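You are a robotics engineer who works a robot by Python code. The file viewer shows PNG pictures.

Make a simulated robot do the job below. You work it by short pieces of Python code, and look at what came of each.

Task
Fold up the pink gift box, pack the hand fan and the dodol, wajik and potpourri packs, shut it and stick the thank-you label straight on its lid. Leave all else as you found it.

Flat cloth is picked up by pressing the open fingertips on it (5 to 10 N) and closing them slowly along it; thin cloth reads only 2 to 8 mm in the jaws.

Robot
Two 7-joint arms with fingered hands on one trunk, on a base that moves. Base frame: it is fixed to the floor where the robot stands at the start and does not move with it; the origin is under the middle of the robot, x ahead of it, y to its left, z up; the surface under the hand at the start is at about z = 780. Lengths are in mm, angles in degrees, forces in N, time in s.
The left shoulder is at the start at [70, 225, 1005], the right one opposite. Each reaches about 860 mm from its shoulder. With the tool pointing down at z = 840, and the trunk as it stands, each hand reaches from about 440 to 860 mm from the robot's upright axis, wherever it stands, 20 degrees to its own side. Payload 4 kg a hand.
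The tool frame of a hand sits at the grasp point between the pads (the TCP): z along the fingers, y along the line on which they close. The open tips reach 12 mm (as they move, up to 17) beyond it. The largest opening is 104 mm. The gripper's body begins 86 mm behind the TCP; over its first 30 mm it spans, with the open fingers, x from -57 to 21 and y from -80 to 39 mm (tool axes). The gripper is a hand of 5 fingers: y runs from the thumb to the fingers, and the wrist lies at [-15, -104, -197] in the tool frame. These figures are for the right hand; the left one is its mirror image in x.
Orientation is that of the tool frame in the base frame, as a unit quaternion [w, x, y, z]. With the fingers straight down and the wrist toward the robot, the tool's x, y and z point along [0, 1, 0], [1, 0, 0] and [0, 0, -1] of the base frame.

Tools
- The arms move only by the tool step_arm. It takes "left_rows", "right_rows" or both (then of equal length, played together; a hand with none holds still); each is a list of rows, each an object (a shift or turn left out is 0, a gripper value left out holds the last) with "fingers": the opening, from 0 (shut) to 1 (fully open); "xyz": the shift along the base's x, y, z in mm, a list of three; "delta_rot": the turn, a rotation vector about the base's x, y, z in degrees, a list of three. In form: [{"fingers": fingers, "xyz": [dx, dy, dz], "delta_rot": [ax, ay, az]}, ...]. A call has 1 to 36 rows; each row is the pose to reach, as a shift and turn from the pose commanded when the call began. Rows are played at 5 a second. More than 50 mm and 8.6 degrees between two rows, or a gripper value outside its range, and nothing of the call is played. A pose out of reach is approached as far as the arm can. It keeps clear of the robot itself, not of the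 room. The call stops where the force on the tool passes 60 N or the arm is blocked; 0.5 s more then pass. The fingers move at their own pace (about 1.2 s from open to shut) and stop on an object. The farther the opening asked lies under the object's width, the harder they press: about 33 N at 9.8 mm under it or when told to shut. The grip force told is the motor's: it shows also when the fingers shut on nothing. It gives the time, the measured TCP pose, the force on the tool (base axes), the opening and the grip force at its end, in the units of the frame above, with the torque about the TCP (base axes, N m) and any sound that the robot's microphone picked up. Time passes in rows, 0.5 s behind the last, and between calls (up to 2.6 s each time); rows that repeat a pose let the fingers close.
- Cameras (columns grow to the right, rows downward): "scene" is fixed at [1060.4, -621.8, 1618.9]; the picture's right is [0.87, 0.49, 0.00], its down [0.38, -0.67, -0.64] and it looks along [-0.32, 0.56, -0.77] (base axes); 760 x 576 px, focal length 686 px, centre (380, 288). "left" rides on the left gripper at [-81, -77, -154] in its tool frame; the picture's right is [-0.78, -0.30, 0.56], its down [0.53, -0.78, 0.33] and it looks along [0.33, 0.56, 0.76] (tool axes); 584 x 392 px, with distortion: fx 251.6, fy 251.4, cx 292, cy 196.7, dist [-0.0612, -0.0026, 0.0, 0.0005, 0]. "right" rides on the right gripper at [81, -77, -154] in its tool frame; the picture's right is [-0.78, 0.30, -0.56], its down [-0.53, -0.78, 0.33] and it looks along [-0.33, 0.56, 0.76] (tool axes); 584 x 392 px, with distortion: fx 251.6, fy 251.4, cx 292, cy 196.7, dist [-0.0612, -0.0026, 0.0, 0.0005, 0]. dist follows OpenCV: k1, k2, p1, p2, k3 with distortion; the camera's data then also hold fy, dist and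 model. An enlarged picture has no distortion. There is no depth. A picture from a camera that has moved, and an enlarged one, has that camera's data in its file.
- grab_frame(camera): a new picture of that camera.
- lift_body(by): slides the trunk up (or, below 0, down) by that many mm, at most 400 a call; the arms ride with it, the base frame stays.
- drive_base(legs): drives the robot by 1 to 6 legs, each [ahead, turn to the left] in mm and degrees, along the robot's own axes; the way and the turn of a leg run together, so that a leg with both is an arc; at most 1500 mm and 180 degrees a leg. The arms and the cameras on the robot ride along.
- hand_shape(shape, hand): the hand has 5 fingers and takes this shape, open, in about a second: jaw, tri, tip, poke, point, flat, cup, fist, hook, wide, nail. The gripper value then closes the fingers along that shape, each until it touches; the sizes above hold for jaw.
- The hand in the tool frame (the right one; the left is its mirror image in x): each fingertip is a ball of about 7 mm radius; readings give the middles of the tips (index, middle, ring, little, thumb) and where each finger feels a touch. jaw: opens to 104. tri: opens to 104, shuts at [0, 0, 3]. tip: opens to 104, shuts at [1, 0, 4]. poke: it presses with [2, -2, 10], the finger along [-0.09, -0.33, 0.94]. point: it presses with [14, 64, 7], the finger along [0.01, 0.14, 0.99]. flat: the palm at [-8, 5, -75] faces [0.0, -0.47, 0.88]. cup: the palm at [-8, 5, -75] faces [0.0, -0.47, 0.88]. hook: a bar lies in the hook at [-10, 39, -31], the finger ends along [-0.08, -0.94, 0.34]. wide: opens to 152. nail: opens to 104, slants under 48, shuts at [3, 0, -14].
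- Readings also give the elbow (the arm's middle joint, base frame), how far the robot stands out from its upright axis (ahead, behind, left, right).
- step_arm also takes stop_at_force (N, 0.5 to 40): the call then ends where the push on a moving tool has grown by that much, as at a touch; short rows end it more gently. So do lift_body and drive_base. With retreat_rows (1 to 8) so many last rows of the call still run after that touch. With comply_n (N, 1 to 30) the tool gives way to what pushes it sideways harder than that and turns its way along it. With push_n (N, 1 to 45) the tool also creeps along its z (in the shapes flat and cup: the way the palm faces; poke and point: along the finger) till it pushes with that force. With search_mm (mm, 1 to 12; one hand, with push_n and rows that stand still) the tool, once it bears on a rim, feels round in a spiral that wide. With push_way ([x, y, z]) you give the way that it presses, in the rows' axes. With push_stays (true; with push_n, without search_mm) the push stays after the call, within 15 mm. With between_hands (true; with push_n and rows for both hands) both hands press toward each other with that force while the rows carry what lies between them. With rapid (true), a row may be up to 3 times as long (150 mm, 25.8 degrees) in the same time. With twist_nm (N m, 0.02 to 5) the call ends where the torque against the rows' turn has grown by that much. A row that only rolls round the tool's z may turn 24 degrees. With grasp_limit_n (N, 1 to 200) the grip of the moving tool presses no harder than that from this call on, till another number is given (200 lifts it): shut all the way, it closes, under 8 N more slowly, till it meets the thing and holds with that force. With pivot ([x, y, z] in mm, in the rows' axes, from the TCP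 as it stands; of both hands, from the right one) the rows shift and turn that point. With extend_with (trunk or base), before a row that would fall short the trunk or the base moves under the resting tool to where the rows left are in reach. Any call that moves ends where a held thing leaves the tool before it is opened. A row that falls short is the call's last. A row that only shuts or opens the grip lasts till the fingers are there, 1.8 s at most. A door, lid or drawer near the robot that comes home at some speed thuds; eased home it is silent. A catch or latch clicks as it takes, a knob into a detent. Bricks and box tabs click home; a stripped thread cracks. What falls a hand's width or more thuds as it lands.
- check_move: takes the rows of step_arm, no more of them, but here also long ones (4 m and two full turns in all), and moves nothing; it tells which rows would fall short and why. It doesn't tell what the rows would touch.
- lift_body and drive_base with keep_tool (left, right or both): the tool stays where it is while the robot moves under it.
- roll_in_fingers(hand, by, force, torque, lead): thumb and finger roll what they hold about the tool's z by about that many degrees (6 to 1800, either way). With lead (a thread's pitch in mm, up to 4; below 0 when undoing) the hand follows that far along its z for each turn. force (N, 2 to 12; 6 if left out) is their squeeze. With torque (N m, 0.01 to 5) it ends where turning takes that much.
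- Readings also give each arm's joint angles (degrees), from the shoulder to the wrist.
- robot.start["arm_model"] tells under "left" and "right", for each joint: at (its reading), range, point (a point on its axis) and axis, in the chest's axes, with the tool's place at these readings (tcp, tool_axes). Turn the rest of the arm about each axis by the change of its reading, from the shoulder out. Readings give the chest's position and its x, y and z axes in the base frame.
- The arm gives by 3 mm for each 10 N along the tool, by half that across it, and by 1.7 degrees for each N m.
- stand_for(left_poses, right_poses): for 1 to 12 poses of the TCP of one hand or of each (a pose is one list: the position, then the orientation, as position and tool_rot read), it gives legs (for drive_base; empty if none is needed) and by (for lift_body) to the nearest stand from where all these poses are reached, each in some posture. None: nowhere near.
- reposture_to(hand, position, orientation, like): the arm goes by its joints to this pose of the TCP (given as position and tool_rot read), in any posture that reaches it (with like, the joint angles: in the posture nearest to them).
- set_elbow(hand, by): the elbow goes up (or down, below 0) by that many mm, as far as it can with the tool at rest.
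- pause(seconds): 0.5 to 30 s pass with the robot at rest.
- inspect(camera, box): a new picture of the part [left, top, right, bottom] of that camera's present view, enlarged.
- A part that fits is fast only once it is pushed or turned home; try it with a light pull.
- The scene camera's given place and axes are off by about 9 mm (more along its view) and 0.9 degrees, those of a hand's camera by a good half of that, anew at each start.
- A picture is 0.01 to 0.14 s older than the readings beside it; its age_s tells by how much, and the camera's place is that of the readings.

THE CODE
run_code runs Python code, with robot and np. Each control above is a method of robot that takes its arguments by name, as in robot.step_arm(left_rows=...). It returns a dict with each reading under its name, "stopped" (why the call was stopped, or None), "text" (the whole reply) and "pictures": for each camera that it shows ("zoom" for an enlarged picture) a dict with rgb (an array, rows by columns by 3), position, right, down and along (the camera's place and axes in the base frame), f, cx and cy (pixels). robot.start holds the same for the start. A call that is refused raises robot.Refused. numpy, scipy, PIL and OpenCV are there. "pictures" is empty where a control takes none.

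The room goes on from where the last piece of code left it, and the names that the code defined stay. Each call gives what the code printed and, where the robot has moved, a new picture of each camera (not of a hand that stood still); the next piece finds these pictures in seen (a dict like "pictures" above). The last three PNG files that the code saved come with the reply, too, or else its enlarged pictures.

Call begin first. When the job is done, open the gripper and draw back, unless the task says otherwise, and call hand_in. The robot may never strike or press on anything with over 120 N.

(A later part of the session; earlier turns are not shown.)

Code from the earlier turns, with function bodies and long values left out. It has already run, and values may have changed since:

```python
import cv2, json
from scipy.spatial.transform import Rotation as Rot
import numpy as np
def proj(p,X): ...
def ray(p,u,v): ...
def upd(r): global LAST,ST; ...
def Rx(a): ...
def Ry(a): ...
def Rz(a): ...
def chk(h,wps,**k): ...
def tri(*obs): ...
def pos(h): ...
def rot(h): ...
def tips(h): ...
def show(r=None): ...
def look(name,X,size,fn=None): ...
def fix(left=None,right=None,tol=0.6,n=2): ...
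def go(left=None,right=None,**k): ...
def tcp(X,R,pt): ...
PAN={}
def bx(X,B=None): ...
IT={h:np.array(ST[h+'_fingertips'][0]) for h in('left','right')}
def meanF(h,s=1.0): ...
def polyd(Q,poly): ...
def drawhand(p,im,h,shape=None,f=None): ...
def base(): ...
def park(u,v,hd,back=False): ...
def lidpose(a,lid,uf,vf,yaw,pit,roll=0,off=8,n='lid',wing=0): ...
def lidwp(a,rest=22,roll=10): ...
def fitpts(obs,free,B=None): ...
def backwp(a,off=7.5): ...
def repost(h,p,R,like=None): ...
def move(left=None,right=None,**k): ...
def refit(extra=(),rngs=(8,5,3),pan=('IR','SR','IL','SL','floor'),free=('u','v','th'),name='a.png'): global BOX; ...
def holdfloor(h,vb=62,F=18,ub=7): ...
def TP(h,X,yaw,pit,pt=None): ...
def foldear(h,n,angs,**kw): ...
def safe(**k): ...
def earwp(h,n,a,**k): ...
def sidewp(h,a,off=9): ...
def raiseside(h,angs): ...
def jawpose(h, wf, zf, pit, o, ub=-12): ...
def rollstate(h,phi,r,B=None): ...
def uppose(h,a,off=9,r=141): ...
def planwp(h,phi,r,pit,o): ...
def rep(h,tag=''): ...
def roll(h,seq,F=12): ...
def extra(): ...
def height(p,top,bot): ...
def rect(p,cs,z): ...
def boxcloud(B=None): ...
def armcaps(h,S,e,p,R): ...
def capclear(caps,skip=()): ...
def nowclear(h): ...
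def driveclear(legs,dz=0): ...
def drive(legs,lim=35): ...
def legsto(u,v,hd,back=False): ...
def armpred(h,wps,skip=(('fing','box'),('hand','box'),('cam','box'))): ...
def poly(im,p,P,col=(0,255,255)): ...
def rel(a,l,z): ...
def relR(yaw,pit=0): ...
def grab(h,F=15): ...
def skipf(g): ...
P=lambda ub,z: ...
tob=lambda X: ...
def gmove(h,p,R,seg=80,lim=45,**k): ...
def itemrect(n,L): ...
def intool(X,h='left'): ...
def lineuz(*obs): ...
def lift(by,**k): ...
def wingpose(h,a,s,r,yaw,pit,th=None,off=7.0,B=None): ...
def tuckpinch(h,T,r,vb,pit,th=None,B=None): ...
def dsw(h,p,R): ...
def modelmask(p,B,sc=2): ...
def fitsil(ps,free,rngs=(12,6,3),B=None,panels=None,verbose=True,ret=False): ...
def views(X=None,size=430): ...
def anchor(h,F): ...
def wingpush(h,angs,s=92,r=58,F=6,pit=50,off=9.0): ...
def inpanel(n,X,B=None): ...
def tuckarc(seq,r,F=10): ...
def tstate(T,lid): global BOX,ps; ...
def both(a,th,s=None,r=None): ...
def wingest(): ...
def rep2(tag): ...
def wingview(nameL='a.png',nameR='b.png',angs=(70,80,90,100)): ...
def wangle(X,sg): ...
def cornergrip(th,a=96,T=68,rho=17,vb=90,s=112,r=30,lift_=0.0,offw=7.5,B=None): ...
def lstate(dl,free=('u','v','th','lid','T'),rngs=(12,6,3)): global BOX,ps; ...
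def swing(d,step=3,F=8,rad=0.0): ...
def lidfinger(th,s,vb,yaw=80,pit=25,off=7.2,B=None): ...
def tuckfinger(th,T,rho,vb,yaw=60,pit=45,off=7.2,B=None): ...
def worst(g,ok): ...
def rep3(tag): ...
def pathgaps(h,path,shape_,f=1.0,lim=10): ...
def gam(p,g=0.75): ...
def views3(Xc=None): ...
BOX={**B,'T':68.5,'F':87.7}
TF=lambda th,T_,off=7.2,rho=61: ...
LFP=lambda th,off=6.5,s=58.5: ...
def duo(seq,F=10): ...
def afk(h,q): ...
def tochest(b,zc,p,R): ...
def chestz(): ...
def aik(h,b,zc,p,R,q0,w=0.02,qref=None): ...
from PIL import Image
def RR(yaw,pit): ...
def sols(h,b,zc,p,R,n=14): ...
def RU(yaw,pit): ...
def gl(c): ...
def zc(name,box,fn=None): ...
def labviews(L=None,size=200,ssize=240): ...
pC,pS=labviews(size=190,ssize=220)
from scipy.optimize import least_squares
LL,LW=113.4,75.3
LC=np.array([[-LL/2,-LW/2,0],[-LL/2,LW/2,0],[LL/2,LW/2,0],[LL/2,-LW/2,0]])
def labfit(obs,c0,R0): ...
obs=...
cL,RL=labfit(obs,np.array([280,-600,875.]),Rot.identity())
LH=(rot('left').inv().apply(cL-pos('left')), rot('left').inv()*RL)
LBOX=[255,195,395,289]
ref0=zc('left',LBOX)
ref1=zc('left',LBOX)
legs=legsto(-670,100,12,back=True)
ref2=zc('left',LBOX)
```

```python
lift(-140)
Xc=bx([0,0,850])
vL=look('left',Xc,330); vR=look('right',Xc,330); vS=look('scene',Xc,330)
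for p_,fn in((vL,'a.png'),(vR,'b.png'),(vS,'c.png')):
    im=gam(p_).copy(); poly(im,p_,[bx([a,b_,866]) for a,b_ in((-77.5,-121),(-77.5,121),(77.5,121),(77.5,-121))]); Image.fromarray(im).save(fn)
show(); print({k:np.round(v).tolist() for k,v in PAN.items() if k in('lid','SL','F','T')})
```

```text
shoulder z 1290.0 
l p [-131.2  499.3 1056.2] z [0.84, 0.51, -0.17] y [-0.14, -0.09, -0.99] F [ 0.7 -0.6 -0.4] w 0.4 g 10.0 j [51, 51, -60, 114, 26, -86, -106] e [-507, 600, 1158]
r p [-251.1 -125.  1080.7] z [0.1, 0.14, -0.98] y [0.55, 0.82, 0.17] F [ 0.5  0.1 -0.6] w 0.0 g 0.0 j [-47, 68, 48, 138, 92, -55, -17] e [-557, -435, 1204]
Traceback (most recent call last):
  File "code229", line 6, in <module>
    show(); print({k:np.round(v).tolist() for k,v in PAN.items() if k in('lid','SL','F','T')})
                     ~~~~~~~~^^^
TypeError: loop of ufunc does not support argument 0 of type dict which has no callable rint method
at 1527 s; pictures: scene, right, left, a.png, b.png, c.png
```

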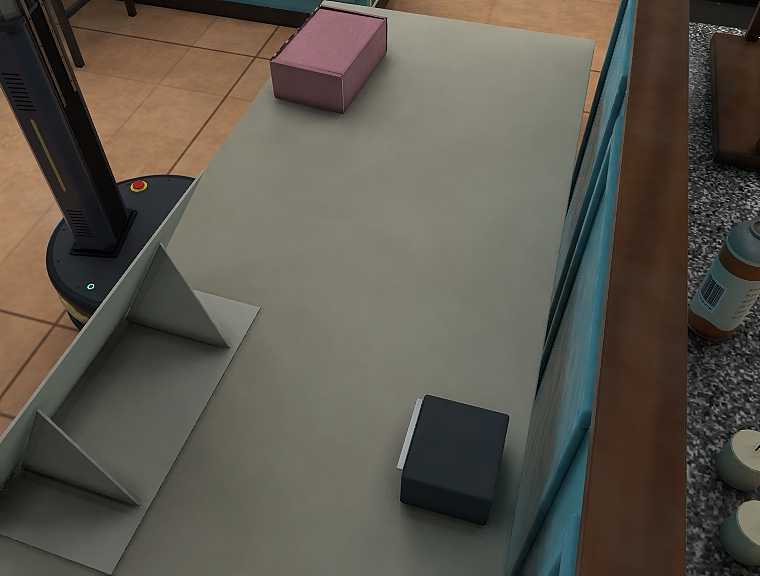

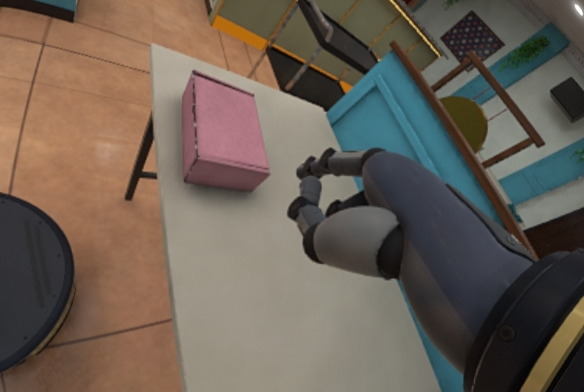

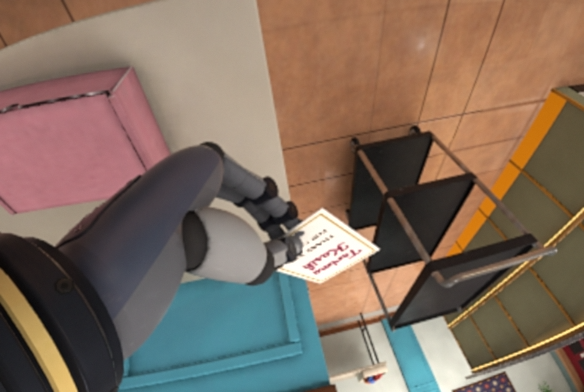

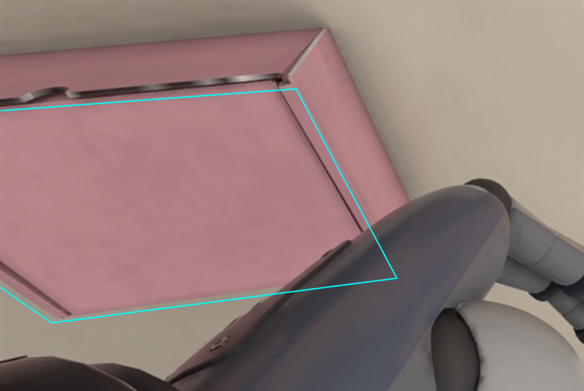

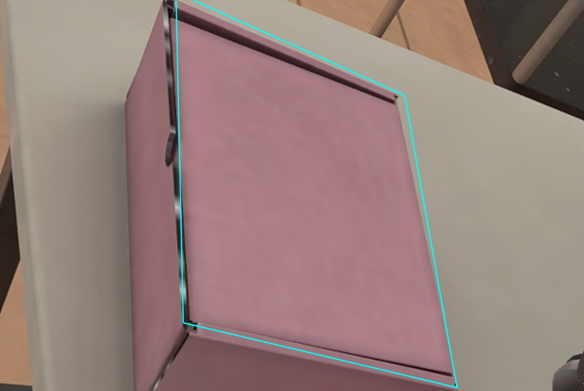

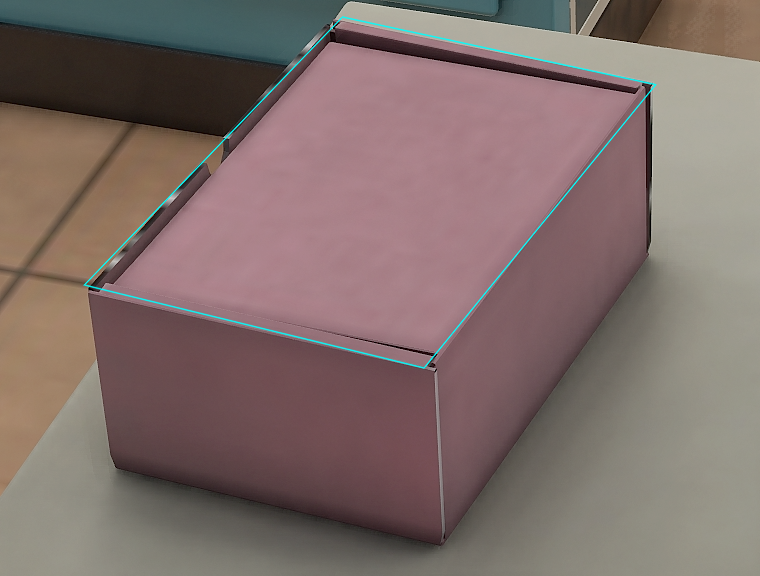

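```python
Rr=RR(75,8); pr=tcp([-60,180,1010],Rr,IT['right'])
print(np.round(pr),dsw('right',pr,Rr)); chk('right',[(pr,Rr)])
gmove('right',pr,Rr); show()
vR=look('right',bx([0,0,860]),340); vS=look('scene',Xc,330)
for p_,fn in((vR,'a.png'),(vS,'b.png')):
    im=gam(p_).copy(); Image.fromarray(im).save(fn)
print(PAN['lid'],PAN['PR'] if 'PR' in PAN else None)
```

```text
[ -63.  115. 1001.] 489.122767595804
every row is in reach
right fingertips at the last pose, as now bent (base frame): [[388.0, 428.0, 1009.0], [411.0, 350.0, 1056.0], [425.0, 346.0, 1061.0], [437.0, 346.0, 1065.0], [384.0, 392.0, 1031.0]]
l p [-131.2  499.3 1054.7] z [0.84, 0.51, -0.17] y [-0.15, -0.09, -0.98] F [ 0.8  0.3 -0.6] w 0.3 g 9.9 j [50, 50, -60, 114, 26, -86, -106] e [-507, 597, 1159]
r p [ -88.6   79.4 1013.5] z [0.05, 0.13, -0.99] y [0.3, 0.94, 0.14] F [0.  0.  0.3] w 0.0 g 0.1 j [-67, 144, 37, 98, 163, -12, -65] e [-256, -246, 1387]
chest axes: [[0.9083, 0.4183, 0.0001], [-0.4183, 0.9083, 0.0001], [0.0, -0.0001, 1.0]]
Traceback (most recent call last):
  File "code230", line 3, in <module>
    gmove('right',pr,Rr); show()
    ~~~~~^^^^^^^^^^^^^^^
  File "code128", line 4, in gmove
    move(**{h:(p0+(p-p0)*i/n,Rot.from_rotvec(rv*i/n)*R0)},quiet=True,step=25,**k)
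    ~~~~^^^^^^^^^^^^^^^^^^^^^^^^^^^^^^^^^^^^^^^^^^^^^^^^^^^^^^^^^^^^^^^^^^^^^^^^^
  File "code61", line 11, in move
    if t[0] is not None and np.linalg.norm(pos(h)-np.array(t[0]))>14: show(); print(r['text'].split('\n')[-1]); raise RuntimeError(h+' fell short')
                                                                                                                ^^^^^^^^^^^^^^^^^^^^^^^^^^^^^^^^^^^
RuntimeError: right fell short
at 1532 s; pictures: scene, right
```

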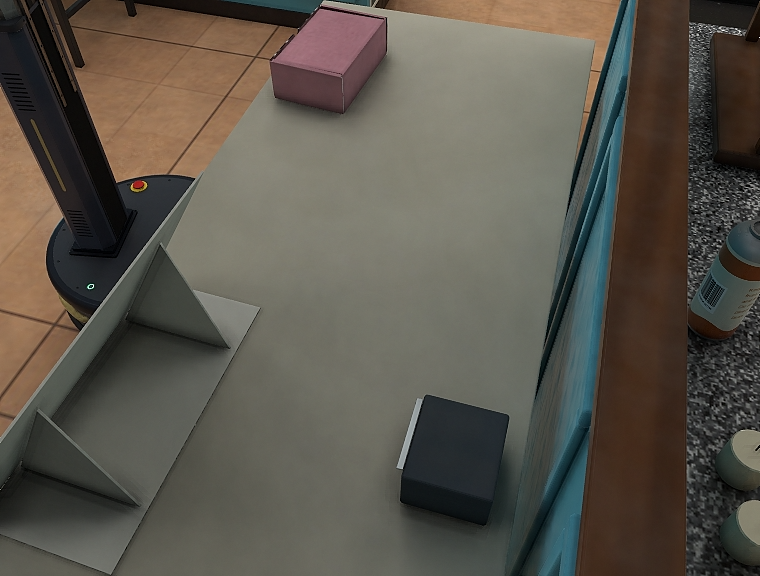

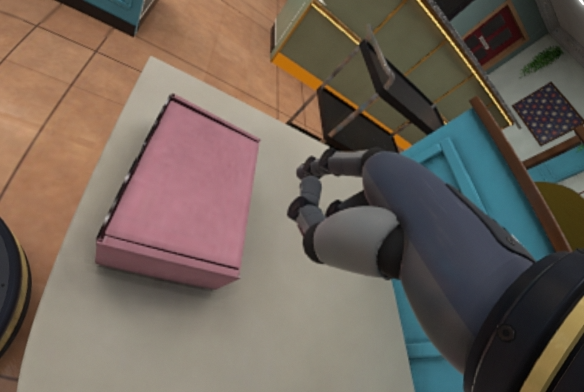

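```python
vR=look('right',bx([0,0,850]),370); vS=look('scene',Xc,330)
for p_,fn in((vR,'a.png'),(vS,'b.png')):
    im=gam(p_).copy(); Image.fromarray(im).save(fn)
pt=np.array([-130,-20,1050.]); Rt=RR(65,10)
for s_ in sols('right',base(),chestz(),pt,Rt,20): print(s_)
print(PAN['lid'])
```

```text
([67, 70, -75, 115, 92, -41, -15], [-369, -392, 1245], 29)
([36, 62, -36, 115, 83, -57, -16], [-381, -375, 1165], 29)
([34, 60, -33, 115, 82, -59, -17], [-382, -371, 1156], 29)
([89, 71, -100, 115, 97, -34, -16], [-362, -392, 1284], 29)
([22, 39, -7, 115, 70, -82, -23], [-392, -294, 1057], 29)
([27, 52, -20, 115, 77, -68, -19], [-387, -347, 1113], 29)
([-47, 129, 20, 115, -12, 9, 107], [-333, -334, 1421], 18)
([22, 40, -8, 115, -109, 81, 157], [-392, -299, 1061], 14)
([-44, 136, 12, 115, 38, 11, 62], [-325, -305, 1450], 11)
([50, 68, -55, 115, -92, 48, 164], [-374, -388, 1209], 7)
([74, 71, -83, 115, -87, 39, 164], [-366, -393, 1258], 7)
([48, 67, -51, 115, -93, 49, 164], [-375, -386, 1203], 7)
([52, 68, -56, 115, -92, 48, 165], [-374, -388, 1212], 7)
([-42, 142, 7, 115, 60, 16, 43], [-320, -277, 1470], 4)
([121, -21, 140, 115, 109, 81, 35], [-297, 41, 1438], 2)
([124, -17, 145, 115, 107, 76, 34], [-296, 20, 1455], 2)
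([25, 5, 16, 115, 46, -113, -42], [-386, -120, 1001], 2)
{'par': 'B', 'hp': array([159.5,   0. ,   1.5]), 'ax': array([ 0., -1.,  0.]), 'poly': array([[ 159.5, -110. ],
       [ 308.5, -110. ],
       [ 308.5,  110. ],
       [ 159.5,  110. ]])}
at 1532 s; pictures: a.png, b.png
```

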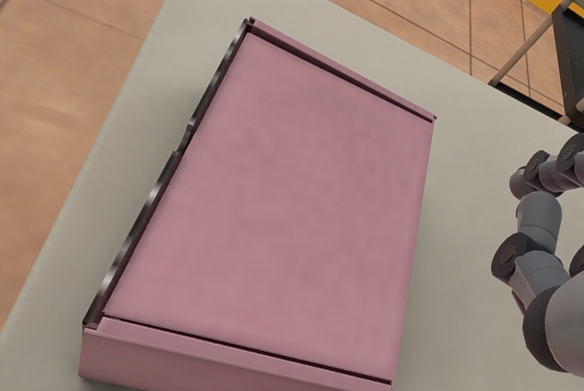

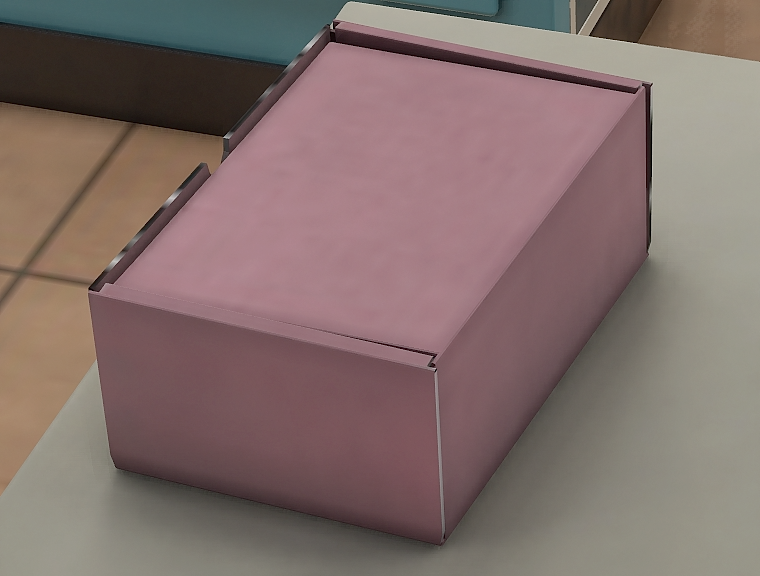

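```python
lift(110)
repost('right',np.array([-130,-20,1160.]),Rt,like=[36,62,-36,115,83,-57,-16])
print(LAST.get('stopped'))
lift(-110); show()
# lid corners from the two earlier views
cR=[(105,313),(250,33),(432,123),(392,380)]; cSs=[(109,288),(330,42),(637,93),(437,352)]
for a,b_ in zip(cR,cSs):
    X,e_=tri((vR,*a),(vS,*b_)); print(X,e_,tob(X))
```

```text
shoulder z 1399.0 
l p [-132.   500.7 1164.9] z [0.84, 0.51, -0.17] y [-0.15, -0.09, -0.98] F [-0.4 -0.5 -0.1] w 0.3 g 10.0 j [51, 51, -60, 114, 26, -86, -106] e [-504, 599, 1267]
r p [-130.8  -20.1 1159.4] z [0.07, 0.16, -0.98] y [0.42, 0.89, 0.17] F [ 0.6 -0.4  0.1] w 0.0 g 0.0 j [36, 61, -34, 114, 83, -58, -17] e [-382, -370, 1269]
None
shoulder z 1289.0 
l p [-131.3  499.7 1057. ] z [0.84, 0.51, -0.17] y [-0.14, -0.09, -0.99] F [ 1.2 -0.5 -0.3] w 0.3 g 9.6 j [51, 51, -59, 114, 26, -86, -106] e [-505, 601, 1156]
r p [-129.4  -21.4 1050.6] z [0.07, 0.16, -0.98] y [0.42, 0.89, 0.17] F [-0.3 -0.2 -0.2] w 0.0 g 0.0 j [36, 61, -35, 114, 83, -58, -17] e [-382, -372, 1162]
[-212.7  115.   861.6] [0.5, 0.5] [ -70.9 -113.5   81.6]
[-192.9  335.2  860.1] [0.3, 0.3] [-77.6 107.5  80.1]
[-44.6 324.6 862.9] [0.7, 0.7] [ 71.  114.7  82.9]
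[-65.1 102.1 865.3] [0.5, 0.5] [  77.2 -108.7   85.3]
at 1540 s; pictures: scene, right
```

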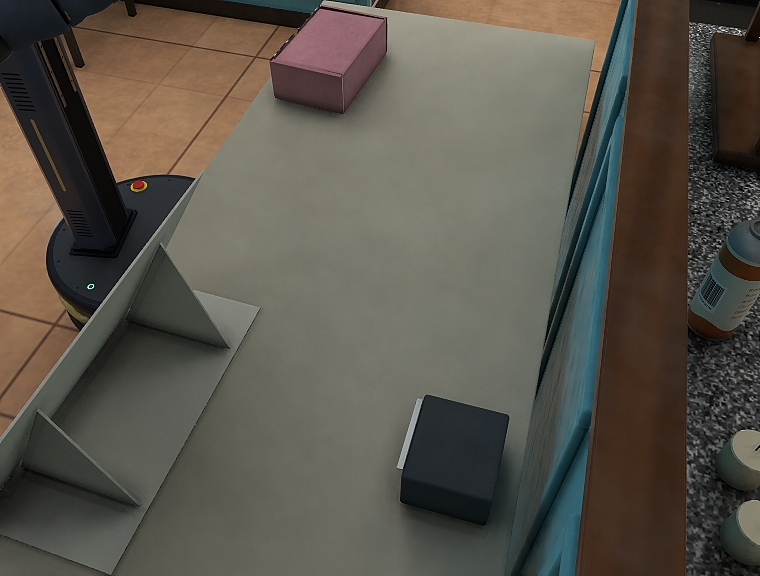

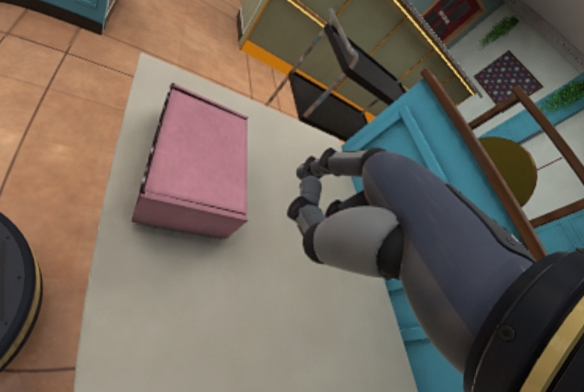

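```python
BOX['u'],BOX['v'],BOX['th']=-128.8,219.2,-5.05
def labpose(alpha,h,du=0,dv=0,dth=0,roll=0):
    "left TCP pose that puts the label's far edge h above the lid, tilted by alpha"
    Rl=Rz(BOX['th']+dth)*Ry(alpha)*Rx(roll)
    F=bx([LL/2+du,-20.5+dv,864.5+h]); c=F-Rl.apply([LL/2,0,0])
    Rt_=Rl*LH[1].inv()
    return c-Rt_.apply(LH[0]),Rt_
def labW(): 
    R=rot('left')*LH[1]; c=pos('left')+rot('left').apply(LH[0]); return c,R,c+R.apply(LC)
def target(): return np.array([bx([a,b_-20.5,863.3+a*0.03]) for a,b_,_ in LC])
H1=labpose(17,110); H2=labpose(17,45)
print(np.round(H2[0],1),dsw('left',*H1),dsw('left',*H2)); chk('left',[H1,H2]); print(armpred('left',[H1,H2]))
move(left=H1,step=16,astep=2.5)
move(left=H2,step=10); fix(left=H2); show()
```

```text
[-173.1  204.2  938.7] 358.4704542832967 384.1944196747209
every row is in reach
left fingertips at the last pose, as now bent (base frame): [[273.0, 436.0, 930.0], [274.0, 419.0, 931.0], [217.0, 394.0, 965.0], [214.0, 382.0, 969.0], [276.0, 427.0, 941.0]]
({'card': (556, 'fing'), 'box': (212, 'fa'), 'disp': (786, 'fing')}, array([-399.,  505., 1145.]), 384)
l p [-173.6  205.  1001. ] z [0.92, -0.1, -0.38] y [-0.38, 0.04, -0.93] F [-0.3 -0.1 -0.4] w 0.4 g 10.2 j [52, 25, -74, 119, 31, -91, -116] e [-416, 493, 1109]
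r p [-130.4  -19.3 1049.6] z [0.07, 0.16, -0.98] y [0.42, 0.89, 0.17] F [-0.2 -0.   0.4] w 0.0 g 0.1 j [36, 61, -35, 114, 83, -58, -17] e [-382, -372, 1162]
l p [-173.3  203.9  939.7] z [0.92, -0.11, -0.38] y [-0.38, 0.04, -0.92] F [0.9 0.4 1. ] w 0.9 g 9.9 j [47, 26, -77, 114, 25, -83, -117] e [-436, 492, 1082]
r p [-130.4  -19.4 1049.5] z [0.07, 0.16, -0.98] y [0.42, 0.89, 0.17] F [-0.4  0.6 -1.3] w 0.0 g 0.1 j [36, 61, -35, 114, 83, -58, -17] e [-382, -372, 1162]
l p [-170.7  204.4  938.5] z [0.92, -0.1, -0.38] y [-0.37, 0.04, -0.93] F [-0.4  0.1  0.2] w 0.9 g 9.4 j [47, 26, -78, 113, 24, -83, -116] e [-438, 490, 1083]
r p [-130.3  -19.5 1049.6] z [0.07, 0.16, -0.98] y [0.42, 0.89, 0.17] F [ 0.9 -0.   1.4] w 0.0 g 0.0 j [36, 61, -35, 114, 83, -58, -17] e [-382, -372, 1162]
at 1547 s; pictures: scene, left
```

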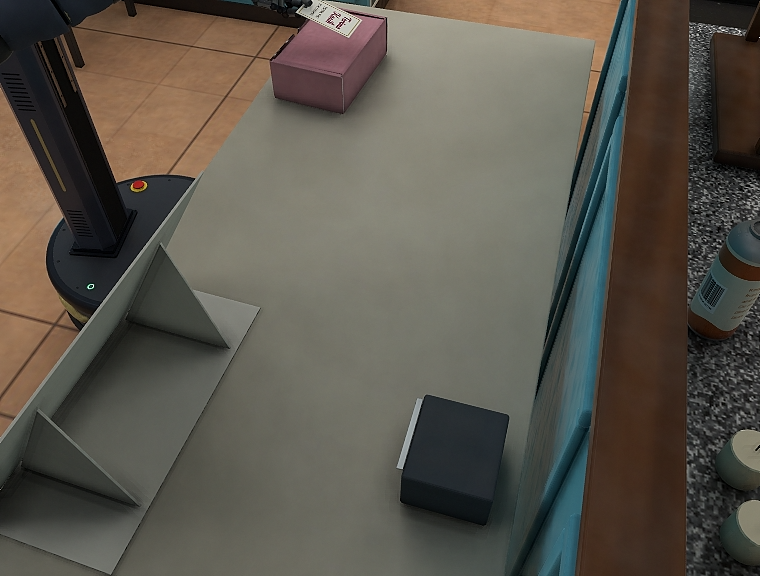

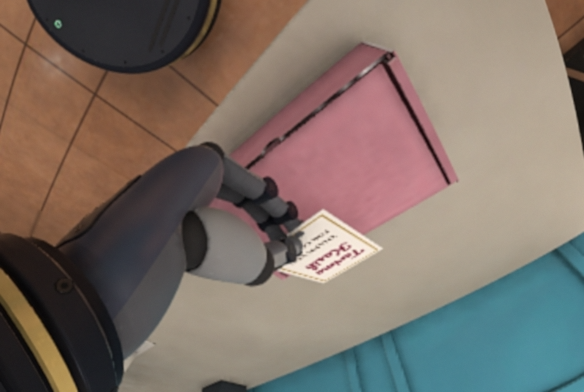

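```python
Rr=RR(75,8); pr=tcp([-62,110,930],Rr,IT['right'])
print(dsw('right',pr,Rr)); gmove('right',pr,Rr); show()
print([l for l in LAST['text'].split('\n') if 'touch' in l or 'left_fingertips' in l])
def lv(size=210,ov=True):
    c,R,P=labW(); X=c*0.7+bx([0,-20,863])*0.3+[-10,0,0]
    o=[zc('left',LBOX),look('right',X,size),look('scene',X,size)]
    for p_,fn in zip(o,('a.png','b.png','c.png')):
        im=gam(p_).copy()
        if ov: poly(im,p_,P); poly(im,p_,target(),(0,255,0))
        Image.fromarray(im).save(fn)
    return o
vL,vR,vS=lv()
```

```text
502.0023551820013
{'card': (220, 'fa'), 'box': (39, 'fing'), 'disp': (543, 'fa')} [-332. -274. 1095.]
l p [-172.   204.1  937.7] z [0.92, -0.1, -0.38] y [-0.38, 0.04, -0.93] F [-0.7 -0.6 -0.3] w 0.9 g 9.4 j [47, 26, -78, 113, 24, -83, -116] e [-438, 490, 1083]
r p [-65.5  45.4 921.3] z [0.03, 0.14, -0.99] y [0.26, 0.95, 0.14] F [ 0.3 -0.3  1. ] w 0.0 g 0.0 j [40, 39, -45, 84, 82, -57, -43] e [-332, -274, 1095]
['left_fingertips: [[-7.9, 5.7, 3.4], [9.7, 4.9, 2.8], [25.1, -3.7, -64.9], [36.2, -6.1, -70.9], [0.4, -6.4, 2.1]]', 'left_touch: [[-9.4, 0.5, 3.1], [9.7, -0.5, 3.5], -, -, [-0.4, 0.8, 2.6]]']
at 1551 s; pictures: scene, right, a.png, b.png, c.png
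```

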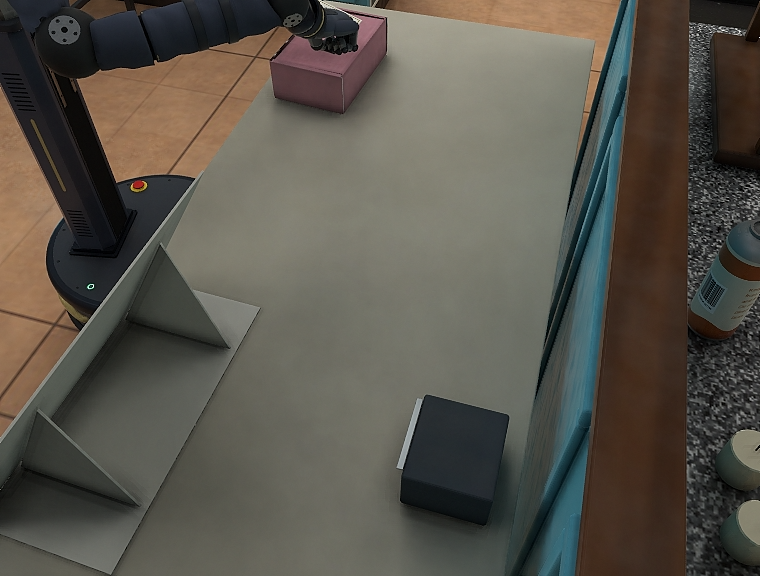

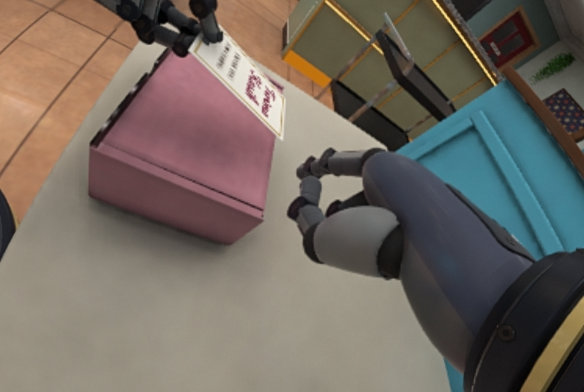

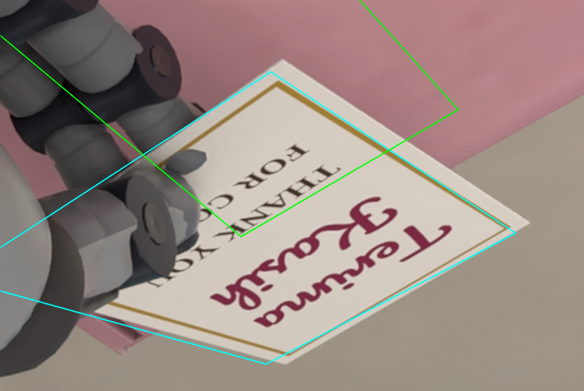

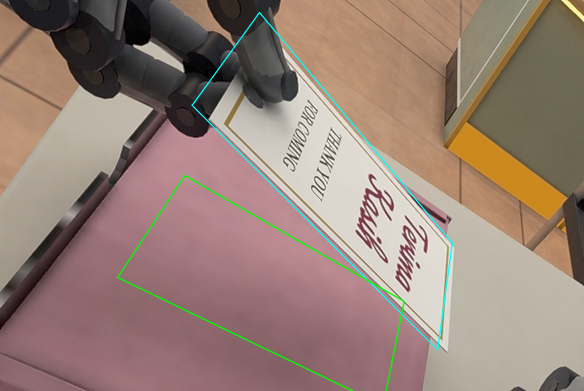

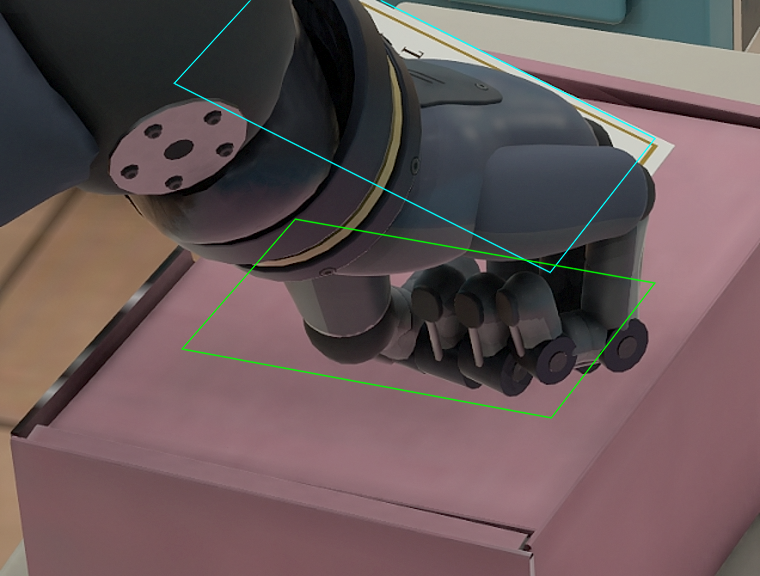

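```python
c0,R0,_=labW()
obs=[(vL,1,(282,59)),(vL,2,(530,222)),(vL,3,(286,364)),(vR,0,(209,116)),(vR,3,(448,351)),(vR,2,(453,241)),(vS,2,(675,146))]
cL,RL=labfit(obs,c0,R0)
print(np.round(cL,1),np.round(RL.as_euler('ZYX',degrees=True),1))
LH2=(rot('left').inv().apply(cL-pos('left')), rot('left').inv()*RL)
print(np.round(LH2[1].apply(LC)+LH2[0],1))
for sub in (obs[:3],obs[3:6]):
    c_,R_=labfit(sub,c0,R0); print(np.round(c_,1),np.round(R_.as_euler('ZYX',degrees=True),1))
# fingertips overlay in right cam, to see the camera's error
im=gam(vR).copy()
for t in tips('left'):
    x,y=proj(vR,t); cv2.circle(im,(int(x),int(y)),3,(255,0,0),-1)
poly(im,vR,cL+RL.apply(LC)); Image.fromarray(im).save('b.png')
v2=zc('left',LBOX); Image.fromarray(gam(v2)).save('a.png')
```

```text
res mm [ 0.3  0.3  0.3 -0.1  0.7 -0.1 -0.2  0.3 -0.2 -0.8  0.4  2.2 -1.7 -1.1]
[-123.   201.2  923. ] [-3.5 16.5 -1.7]
[[ 37.7  -0.9  -4. ]
 [-37.5   2.2  -6.9]
 [-42.3  -8.9 105.9]
 [ 32.9 -12.1 108.7]]
res mm [ 0.  0. -0.  0.  0. -0.]
[-124.2  201.5  923.8] [-3.7 16.5 -1.6]
res mm [ 0. -0.  0.  0.  0. -0.]
[-124.1  197.2  926.5] [-1.6 18.  -0.3]
at 1551 s; pictures: b.png, a.png
```

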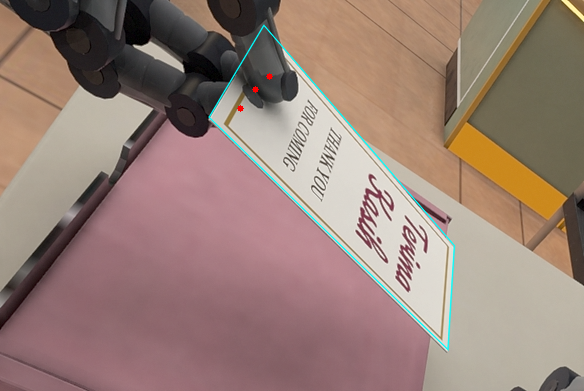

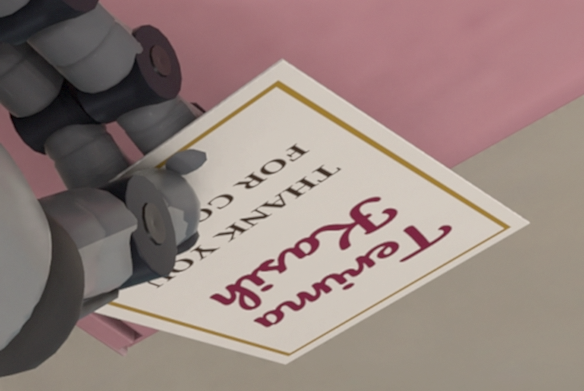

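```python
c_,R_=labfit(obs[:3],c0,R0)
LH=(rot('left').inv().apply(0.5*(c_+cL)-pos('left')), rot('left').inv()*R_)
def onplane(p,uv,x):
    r_=ray(p,*uv); o=p['position']; d=r_[1] if isinstance(r_,tuple) else r_
    ot=rot('left').inv().apply(o-pos('left')); dt=rot('left').inv().apply(d)
    s_=(x-ot[0])/dt[0]; return np.round(ot+s_*dt,1), s_*np.linalg.norm(d)/p['f']
J={}
for nm,uv,x,rp in [('midDIP',(188,116),17,22),('midPIP',(97,76),18,24),('ringPIP',(80,40),33,25),('litPIP',(42,22),45,24)]:
    X,sc=onplane(vR,uv,x); J[nm]=(X,rp*sc); print(nm,X,round(rp*sc,1))
J['tip']=(np.array([9.7,5,3.]),7)
for al in (10,12,14,17):
    p_,Rq=labpose(al,0)
    print(al,{k:(tob(p_+Rq.apply(X))[[0,2]]-[0,r]).round(1).tolist() for k,(X,r) in J.items()})
```

```text
res mm [ 0.  0. -0.  0.  0. -0.]
midDIP [17.  18.2 -5.6] 9.2
midPIP [ 18.   33.5 -28.6] 10.4
ringPIP [ 33.   17.9 -36.1] 9.9
litPIP [ 45.   14.3 -43. ] 9.1
10 {'midDIP': [-60.0, 77.4], 'midPIP': [-86.2, 67.6], 'ringPIP': [-89.9, 84.7], 'litPIP': [-96.1, 90.5], 'tip': [-47.8, 90.1]}
12 {'midDIP': [-59.8, 81.4], 'midPIP': [-86.4, 72.6], 'ringPIP': [-89.5, 89.9], 'litPIP': [-95.5, 95.9], 'tip': [-47.3, 93.8]}
14 {'midDIP': [-59.5, 85.5], 'midPIP': [-86.3, 77.6], 'ringPIP': [-88.9, 94.9], 'litPIP': [-94.7, 101.2], 'tip': [-46.7, 97.4]}
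17 {'midDIP': [-58.8, 91.6], 'midPIP': [-86.0, 85.1], 'ringPIP': [-87.6, 102.5], 'litPIP': [-93.2, 109.0], 'tip': [-45.5, 102.8]}
at 1551 s; pictures: none, as the robot has not moved
```

```python
H3=labpose(22,7)
print(np.round(H3[0],1),{k:(tob(H3[0]+H3[1].apply(X))[[0,2]]-[0,r]).round(1).tolist() for k,(X,r) in J.items()})
move(left=H3,step=3,astep=0.6,stop_at_force=3)
print(LAST.get('stopped'),[l for l in LAST['text'].split('\n') if 'touch' in l])
vL,vR,vS=lv(220)
vL2=look('left',bx([0,10,865]),300); im=gam(vL2).copy(); poly(im,vL2,target(),(0,255,0)); poly(im,vL2,[bx([a,b_,863.3+a*.03]) for a,b_ in((-74.5,-110),(-74.5,110),(74.5,110),(74.5,-110))],(255,255,0)); Image.fromarray(im).save('d.png')
```

```text
[-173.2  202.2  911.6] {'midDIP': [-57.0, 108.6], 'midPIP': [-84.5, 104.5], 'ringPIP': [-84.6, 122.0], 'litPIP': [-89.7, 129.0], 'tip': [-42.9, 118.6]}
l p [-172.6  202.5  911.9] z [0.88, -0.12, -0.47] y [-0.46, 0.08, -0.88] F [-0.3 -0.1  0.5] w 0.9 g 10.0 j [47, 24, -78, 109, 29, -83, -120] e [-430, 485, 1080]
r p [-65.4  45.4 921.1] z [0.03, 0.14, -0.99] y [0.26, 0.95, 0.14] F [ 0.1  0.8 -0.3] w 0.0 g 0.0 j [40, 39, -45, 84, 82, -57, -43] e [-330, -274, 1096]
None ['left_touch: [[-8.7, -1.0, 2.6], [8.3, 0.0, 2.8], -, -, [-0.1, 0.1, 3.3]]']
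at 1553 s; pictures: scene, left, b.png, c.png, d.png
```

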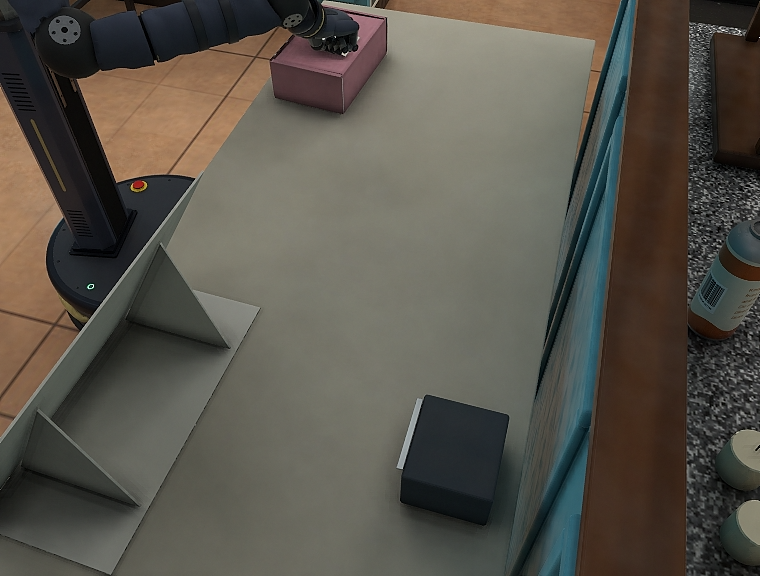

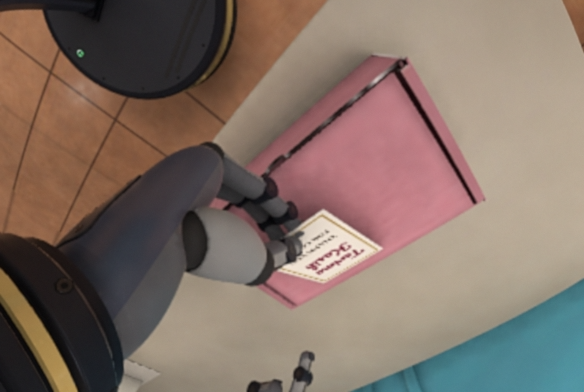

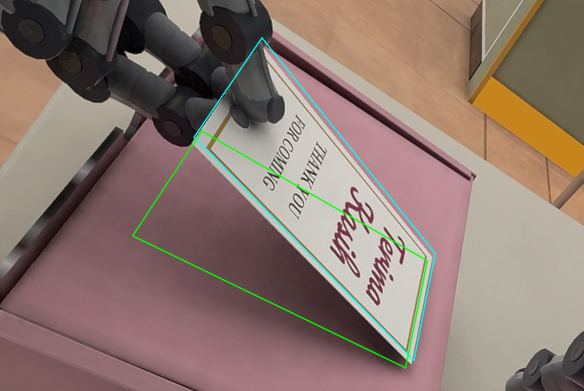

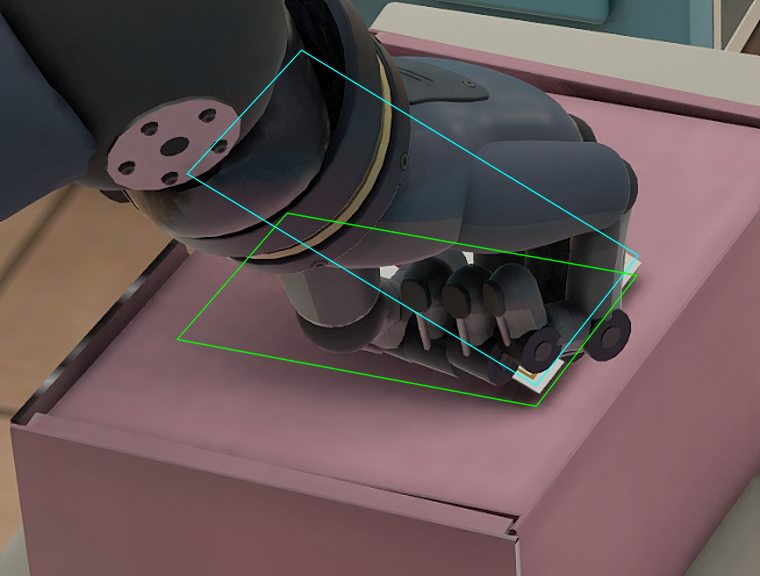

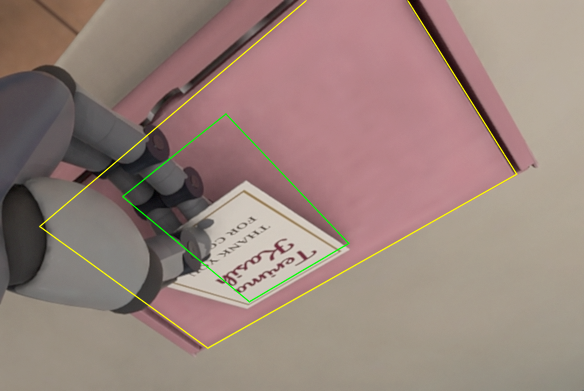

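```python
fr=[(vR,413,363),(vS,540,393),(vL2,247,307)]; fl=[(vR,433,257),(vS,641,263),(vL2,349,248)]
for idx in ((0,1,2),(0,1),(0,2),(1,2)):
    A,ea=tri(*[fr[i] for i in idx]); B_,eb=tri(*[fl[i] for i in idx]); d=B_-A
    print(idx,tob(A),tob(B_),ea,eb,'hd',round(np.degrees(np.arctan2(-d[0],d[1])),1),'len',round(np.linalg.norm(d),1))
# hinge-side lid corners seen in the same pictures
print('BL',tri((vR,468,181),(vL2,519,172)), 'BR',tri((vS,519,516),(vL2,201,349)))
Image.fromarray(gam(vL)).save('a.png')
```

```text
(0, 1, 2) [ 57.5 -59.   89.6] [57.8 16.7 88.8] [0.8, 1.0, 1.7] [0.3, 0.7, 1.0] hd -5.3 len 75.7
(0, 1) [ 58.2 -57.9  89.3] [58.2 17.3 88.8] [0.1, 0.1] [0.2, 0.2] hd -5.1 len 75.2
(0, 2) [ 56.8 -59.4  89.9] [57.5 16.4 88.7] [1.2, 1.2] [0.6, 0.6] hd -5.6 len 75.8
(1, 2) [ 57.4 -59.3  89.2] [57.7 16.7 88.6] [1.3, 1.3] [0.8, 0.8] hd -5.3 len 76.0
BL (array([-44.7, 323.6, 863.5]), [1.4, 1.4]) BR (array([-65.2,  99.5, 865.8]), [1.5, 1.5])
at 1553 s; pictures: a.png
```

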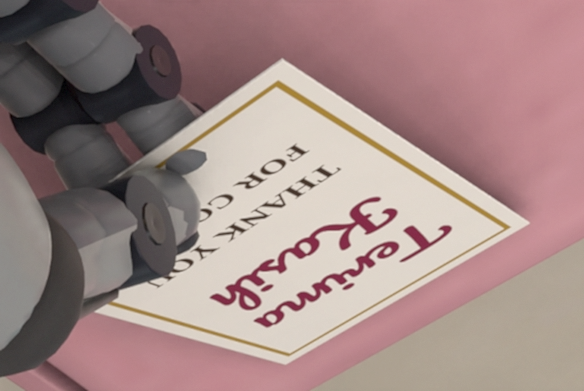

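```python
move(left=(pos('left')+[-1,0.5,-5.5],rot('left')),step=1,stop_at_force=2.5)
print(LAST.get('stopped'),[l for l in LAST['text'].split('\n') if 'touch' in l or 'sound' in l]); extra()
pinX=bx([47,-20.5,900])
gmove('right',tcp([-66,150,925],Rr,IT['right']),Rr)
GUARD=20
go(right=(tcp(pinX,Rr,IT['right']),Rr),step=10)
print('tips',[tob(t).tolist() for t in tips('right')])
vL,vR,vS=lv(220)
```

```text
l p [-173.6  203.3  907. ] z [0.88, -0.12, -0.47] y [-0.46, 0.08, -0.88] F [ 0.  -0.4  0.4] w 0.9 g 9.4 j [47, 24, -79, 108, 28, -82, -120] e [-432, 483, 1078]
r p [-65.4  45.5 921.1] z [0.03, 0.14, -0.99] y [0.26, 0.95, 0.14] F [-0.1  0.   0. ] w 0.0 g 0.0 j [40, 39, -45, 84, 82, -57, -43] e [-330, -274, 1096]
None ['left_touch: [[-8.4, 0.5, 2.6], [8.8, 0.4, 3.0], -, -, [0.5, -0.8, 3.0]]']
[]
{'card': (223, 'ua'), 'box': (19, 'fing'), 'disp': (566, 'fa')} [-321. -251. 1089.]
l p [-173.9  203.8  906.9] z [0.88, -0.12, -0.47] y [-0.46, 0.08, -0.88] F [-0.7 -0.4  0.3] w 0.9 g 9.8 j [47, 24, -79, 108, 28, -82, -120] e [-432, 483, 1078]
r p [-84.3 130.5 891.4] z [0.04, 0.13, -0.99] y [0.26, 0.96, 0.14] F [0.1 0.6 0.9] w 0.0 g 0.0 j [40, 29, -50, 83, 70, -53, -34] e [-322, -220, 1070]
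tips [[48.9, -21.4, 119.5], [59.4, -101.1, 166.5], [73.7, -106.9, 172.2], [85.4, -107.8, 176.3], [38.3, -55.2, 142.3]]
at 1560 s; pictures: scene, right, left, a.png, b.png, c.png
```

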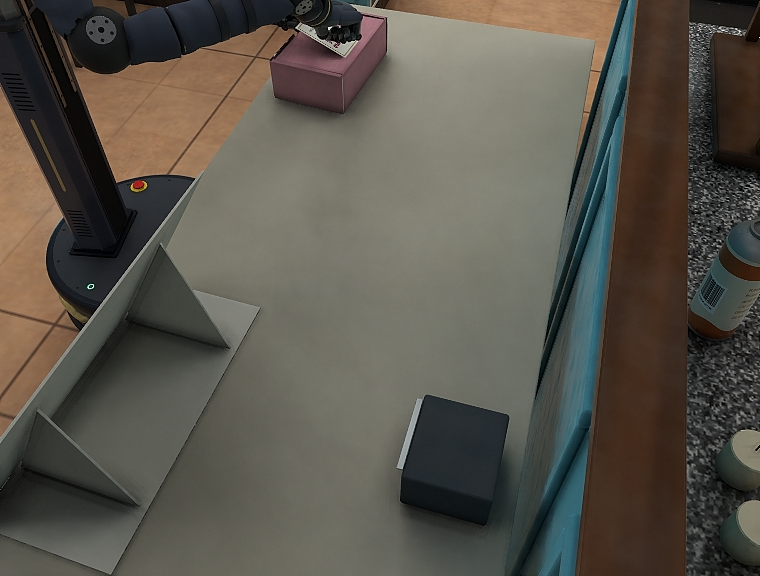

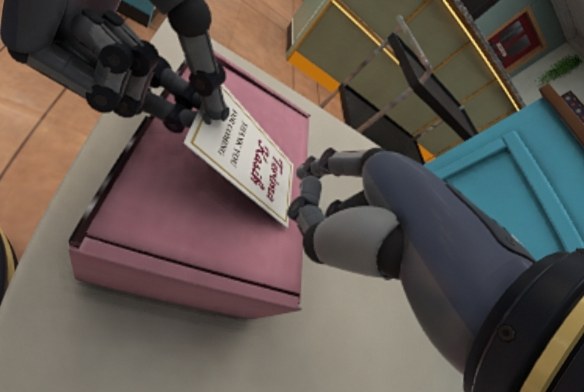

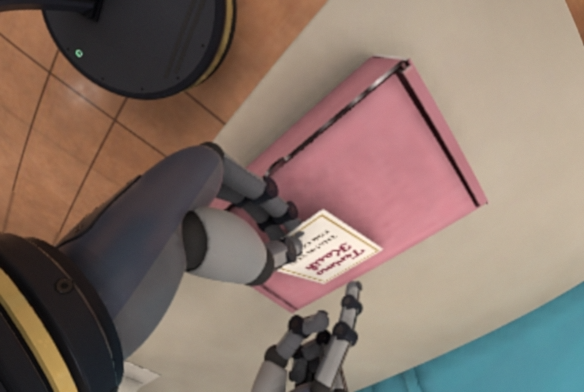

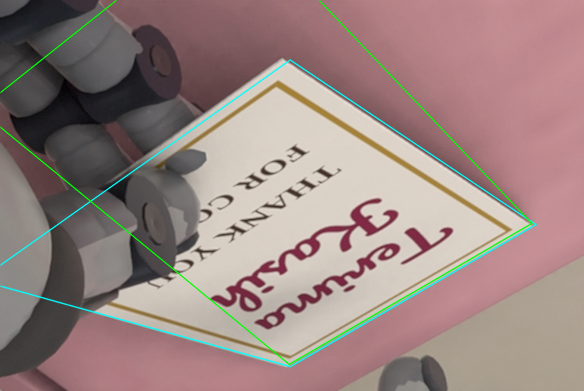

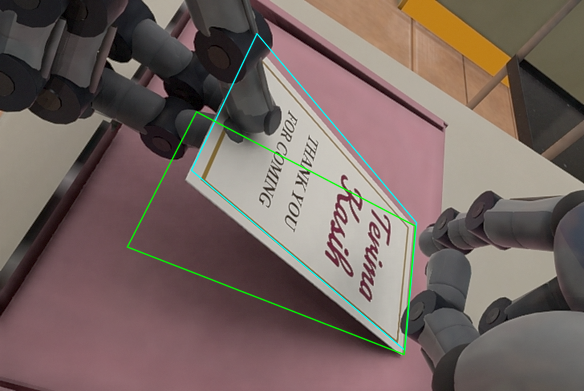

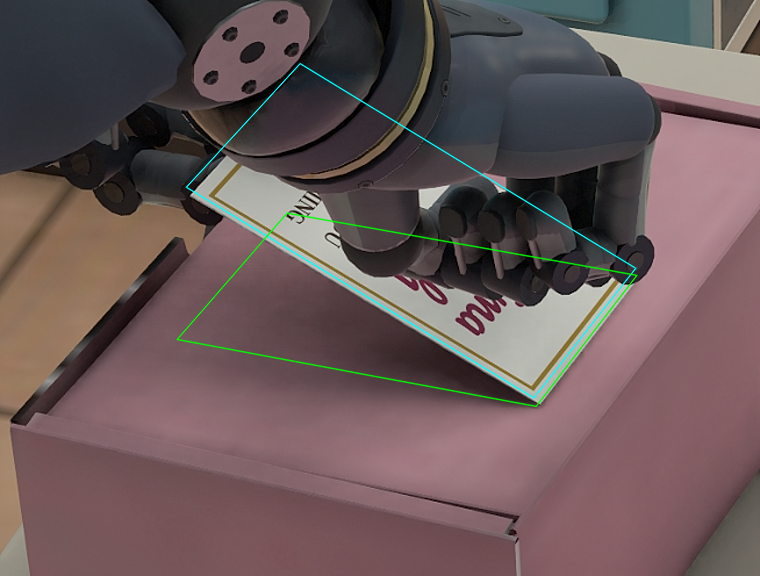

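```python
pinX=bx([46,-20.5,880])
go(right=(tcp(pinX,Rr,IT['right']),Rr),step=4,stop_at_force=2.5)
print('tip',tob(tips('right')[0]))
F0=meanF('right',0.6); print('F0',F0)
upd(robot.step_arm(right_rows=[{'xyz':[0,0,0]}]*8,push_n=2.5,push_way=[0,0,-1],push_stays=True))
show(); print('tip',tob(tips('right')[0]),[l for l in LAST['text'].split('\n') if 'touch' in l or 'sound' in l]); extra()
vL,vR,vS=lv(200)
```

```text
l p [-173.9  203.7  907. ] z [0.88, -0.12, -0.47] y [-0.46, 0.08, -0.88] F [0.1 0.8 0.2] w 0.9 g 10.3 j [47, 24, -79, 108, 28, -82, -120] e [-432, 483, 1078]
r p [-88.4 130.  870.7] z [0.04, 0.14, -0.99] y [0.26, 0.96, 0.14] F [-0.4 -0.   0. ] w 0.0 g 0.2 j [38, 28, -50, 81, 71, -51, -37] e [-329, -219, 1068]
tip [ 44.9 -22.2  99.1]
F0 [-0.6  0.6  0.1]
l p [-174.   203.7  907. ] z [0.88, -0.12, -0.47] y [-0.46, 0.08, -0.88] F [ 0.5  0.8 -0.2] w 0.1 g 10.3 j [47, 24, -79, 108, 28, -82, -120] e [-432, 483, 1078]
r p [-87.7 129.4 866.6] z [0.04, 0.14, -0.99] y [0.26, 0.95, 0.15] F [-0.2 -1.   2. ] w 0.0 g 0.1 j [38, 28, -50, 80, 71, -50, -37] e [-333, -219, 1061]
tip [ 45.8 -21.2  96.3] ['left_touch: [[-9.0, 1.2, 2.7], [8.8, -1.0, 2.2], -, -, [-0.7, -0.9, 2.5]]', 'right_touch: [[16.3, 63.0, 4.8], -, -, -, -]']
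[]
at 1565 s; pictures: scene, right, a.png, b.png, c.png
```

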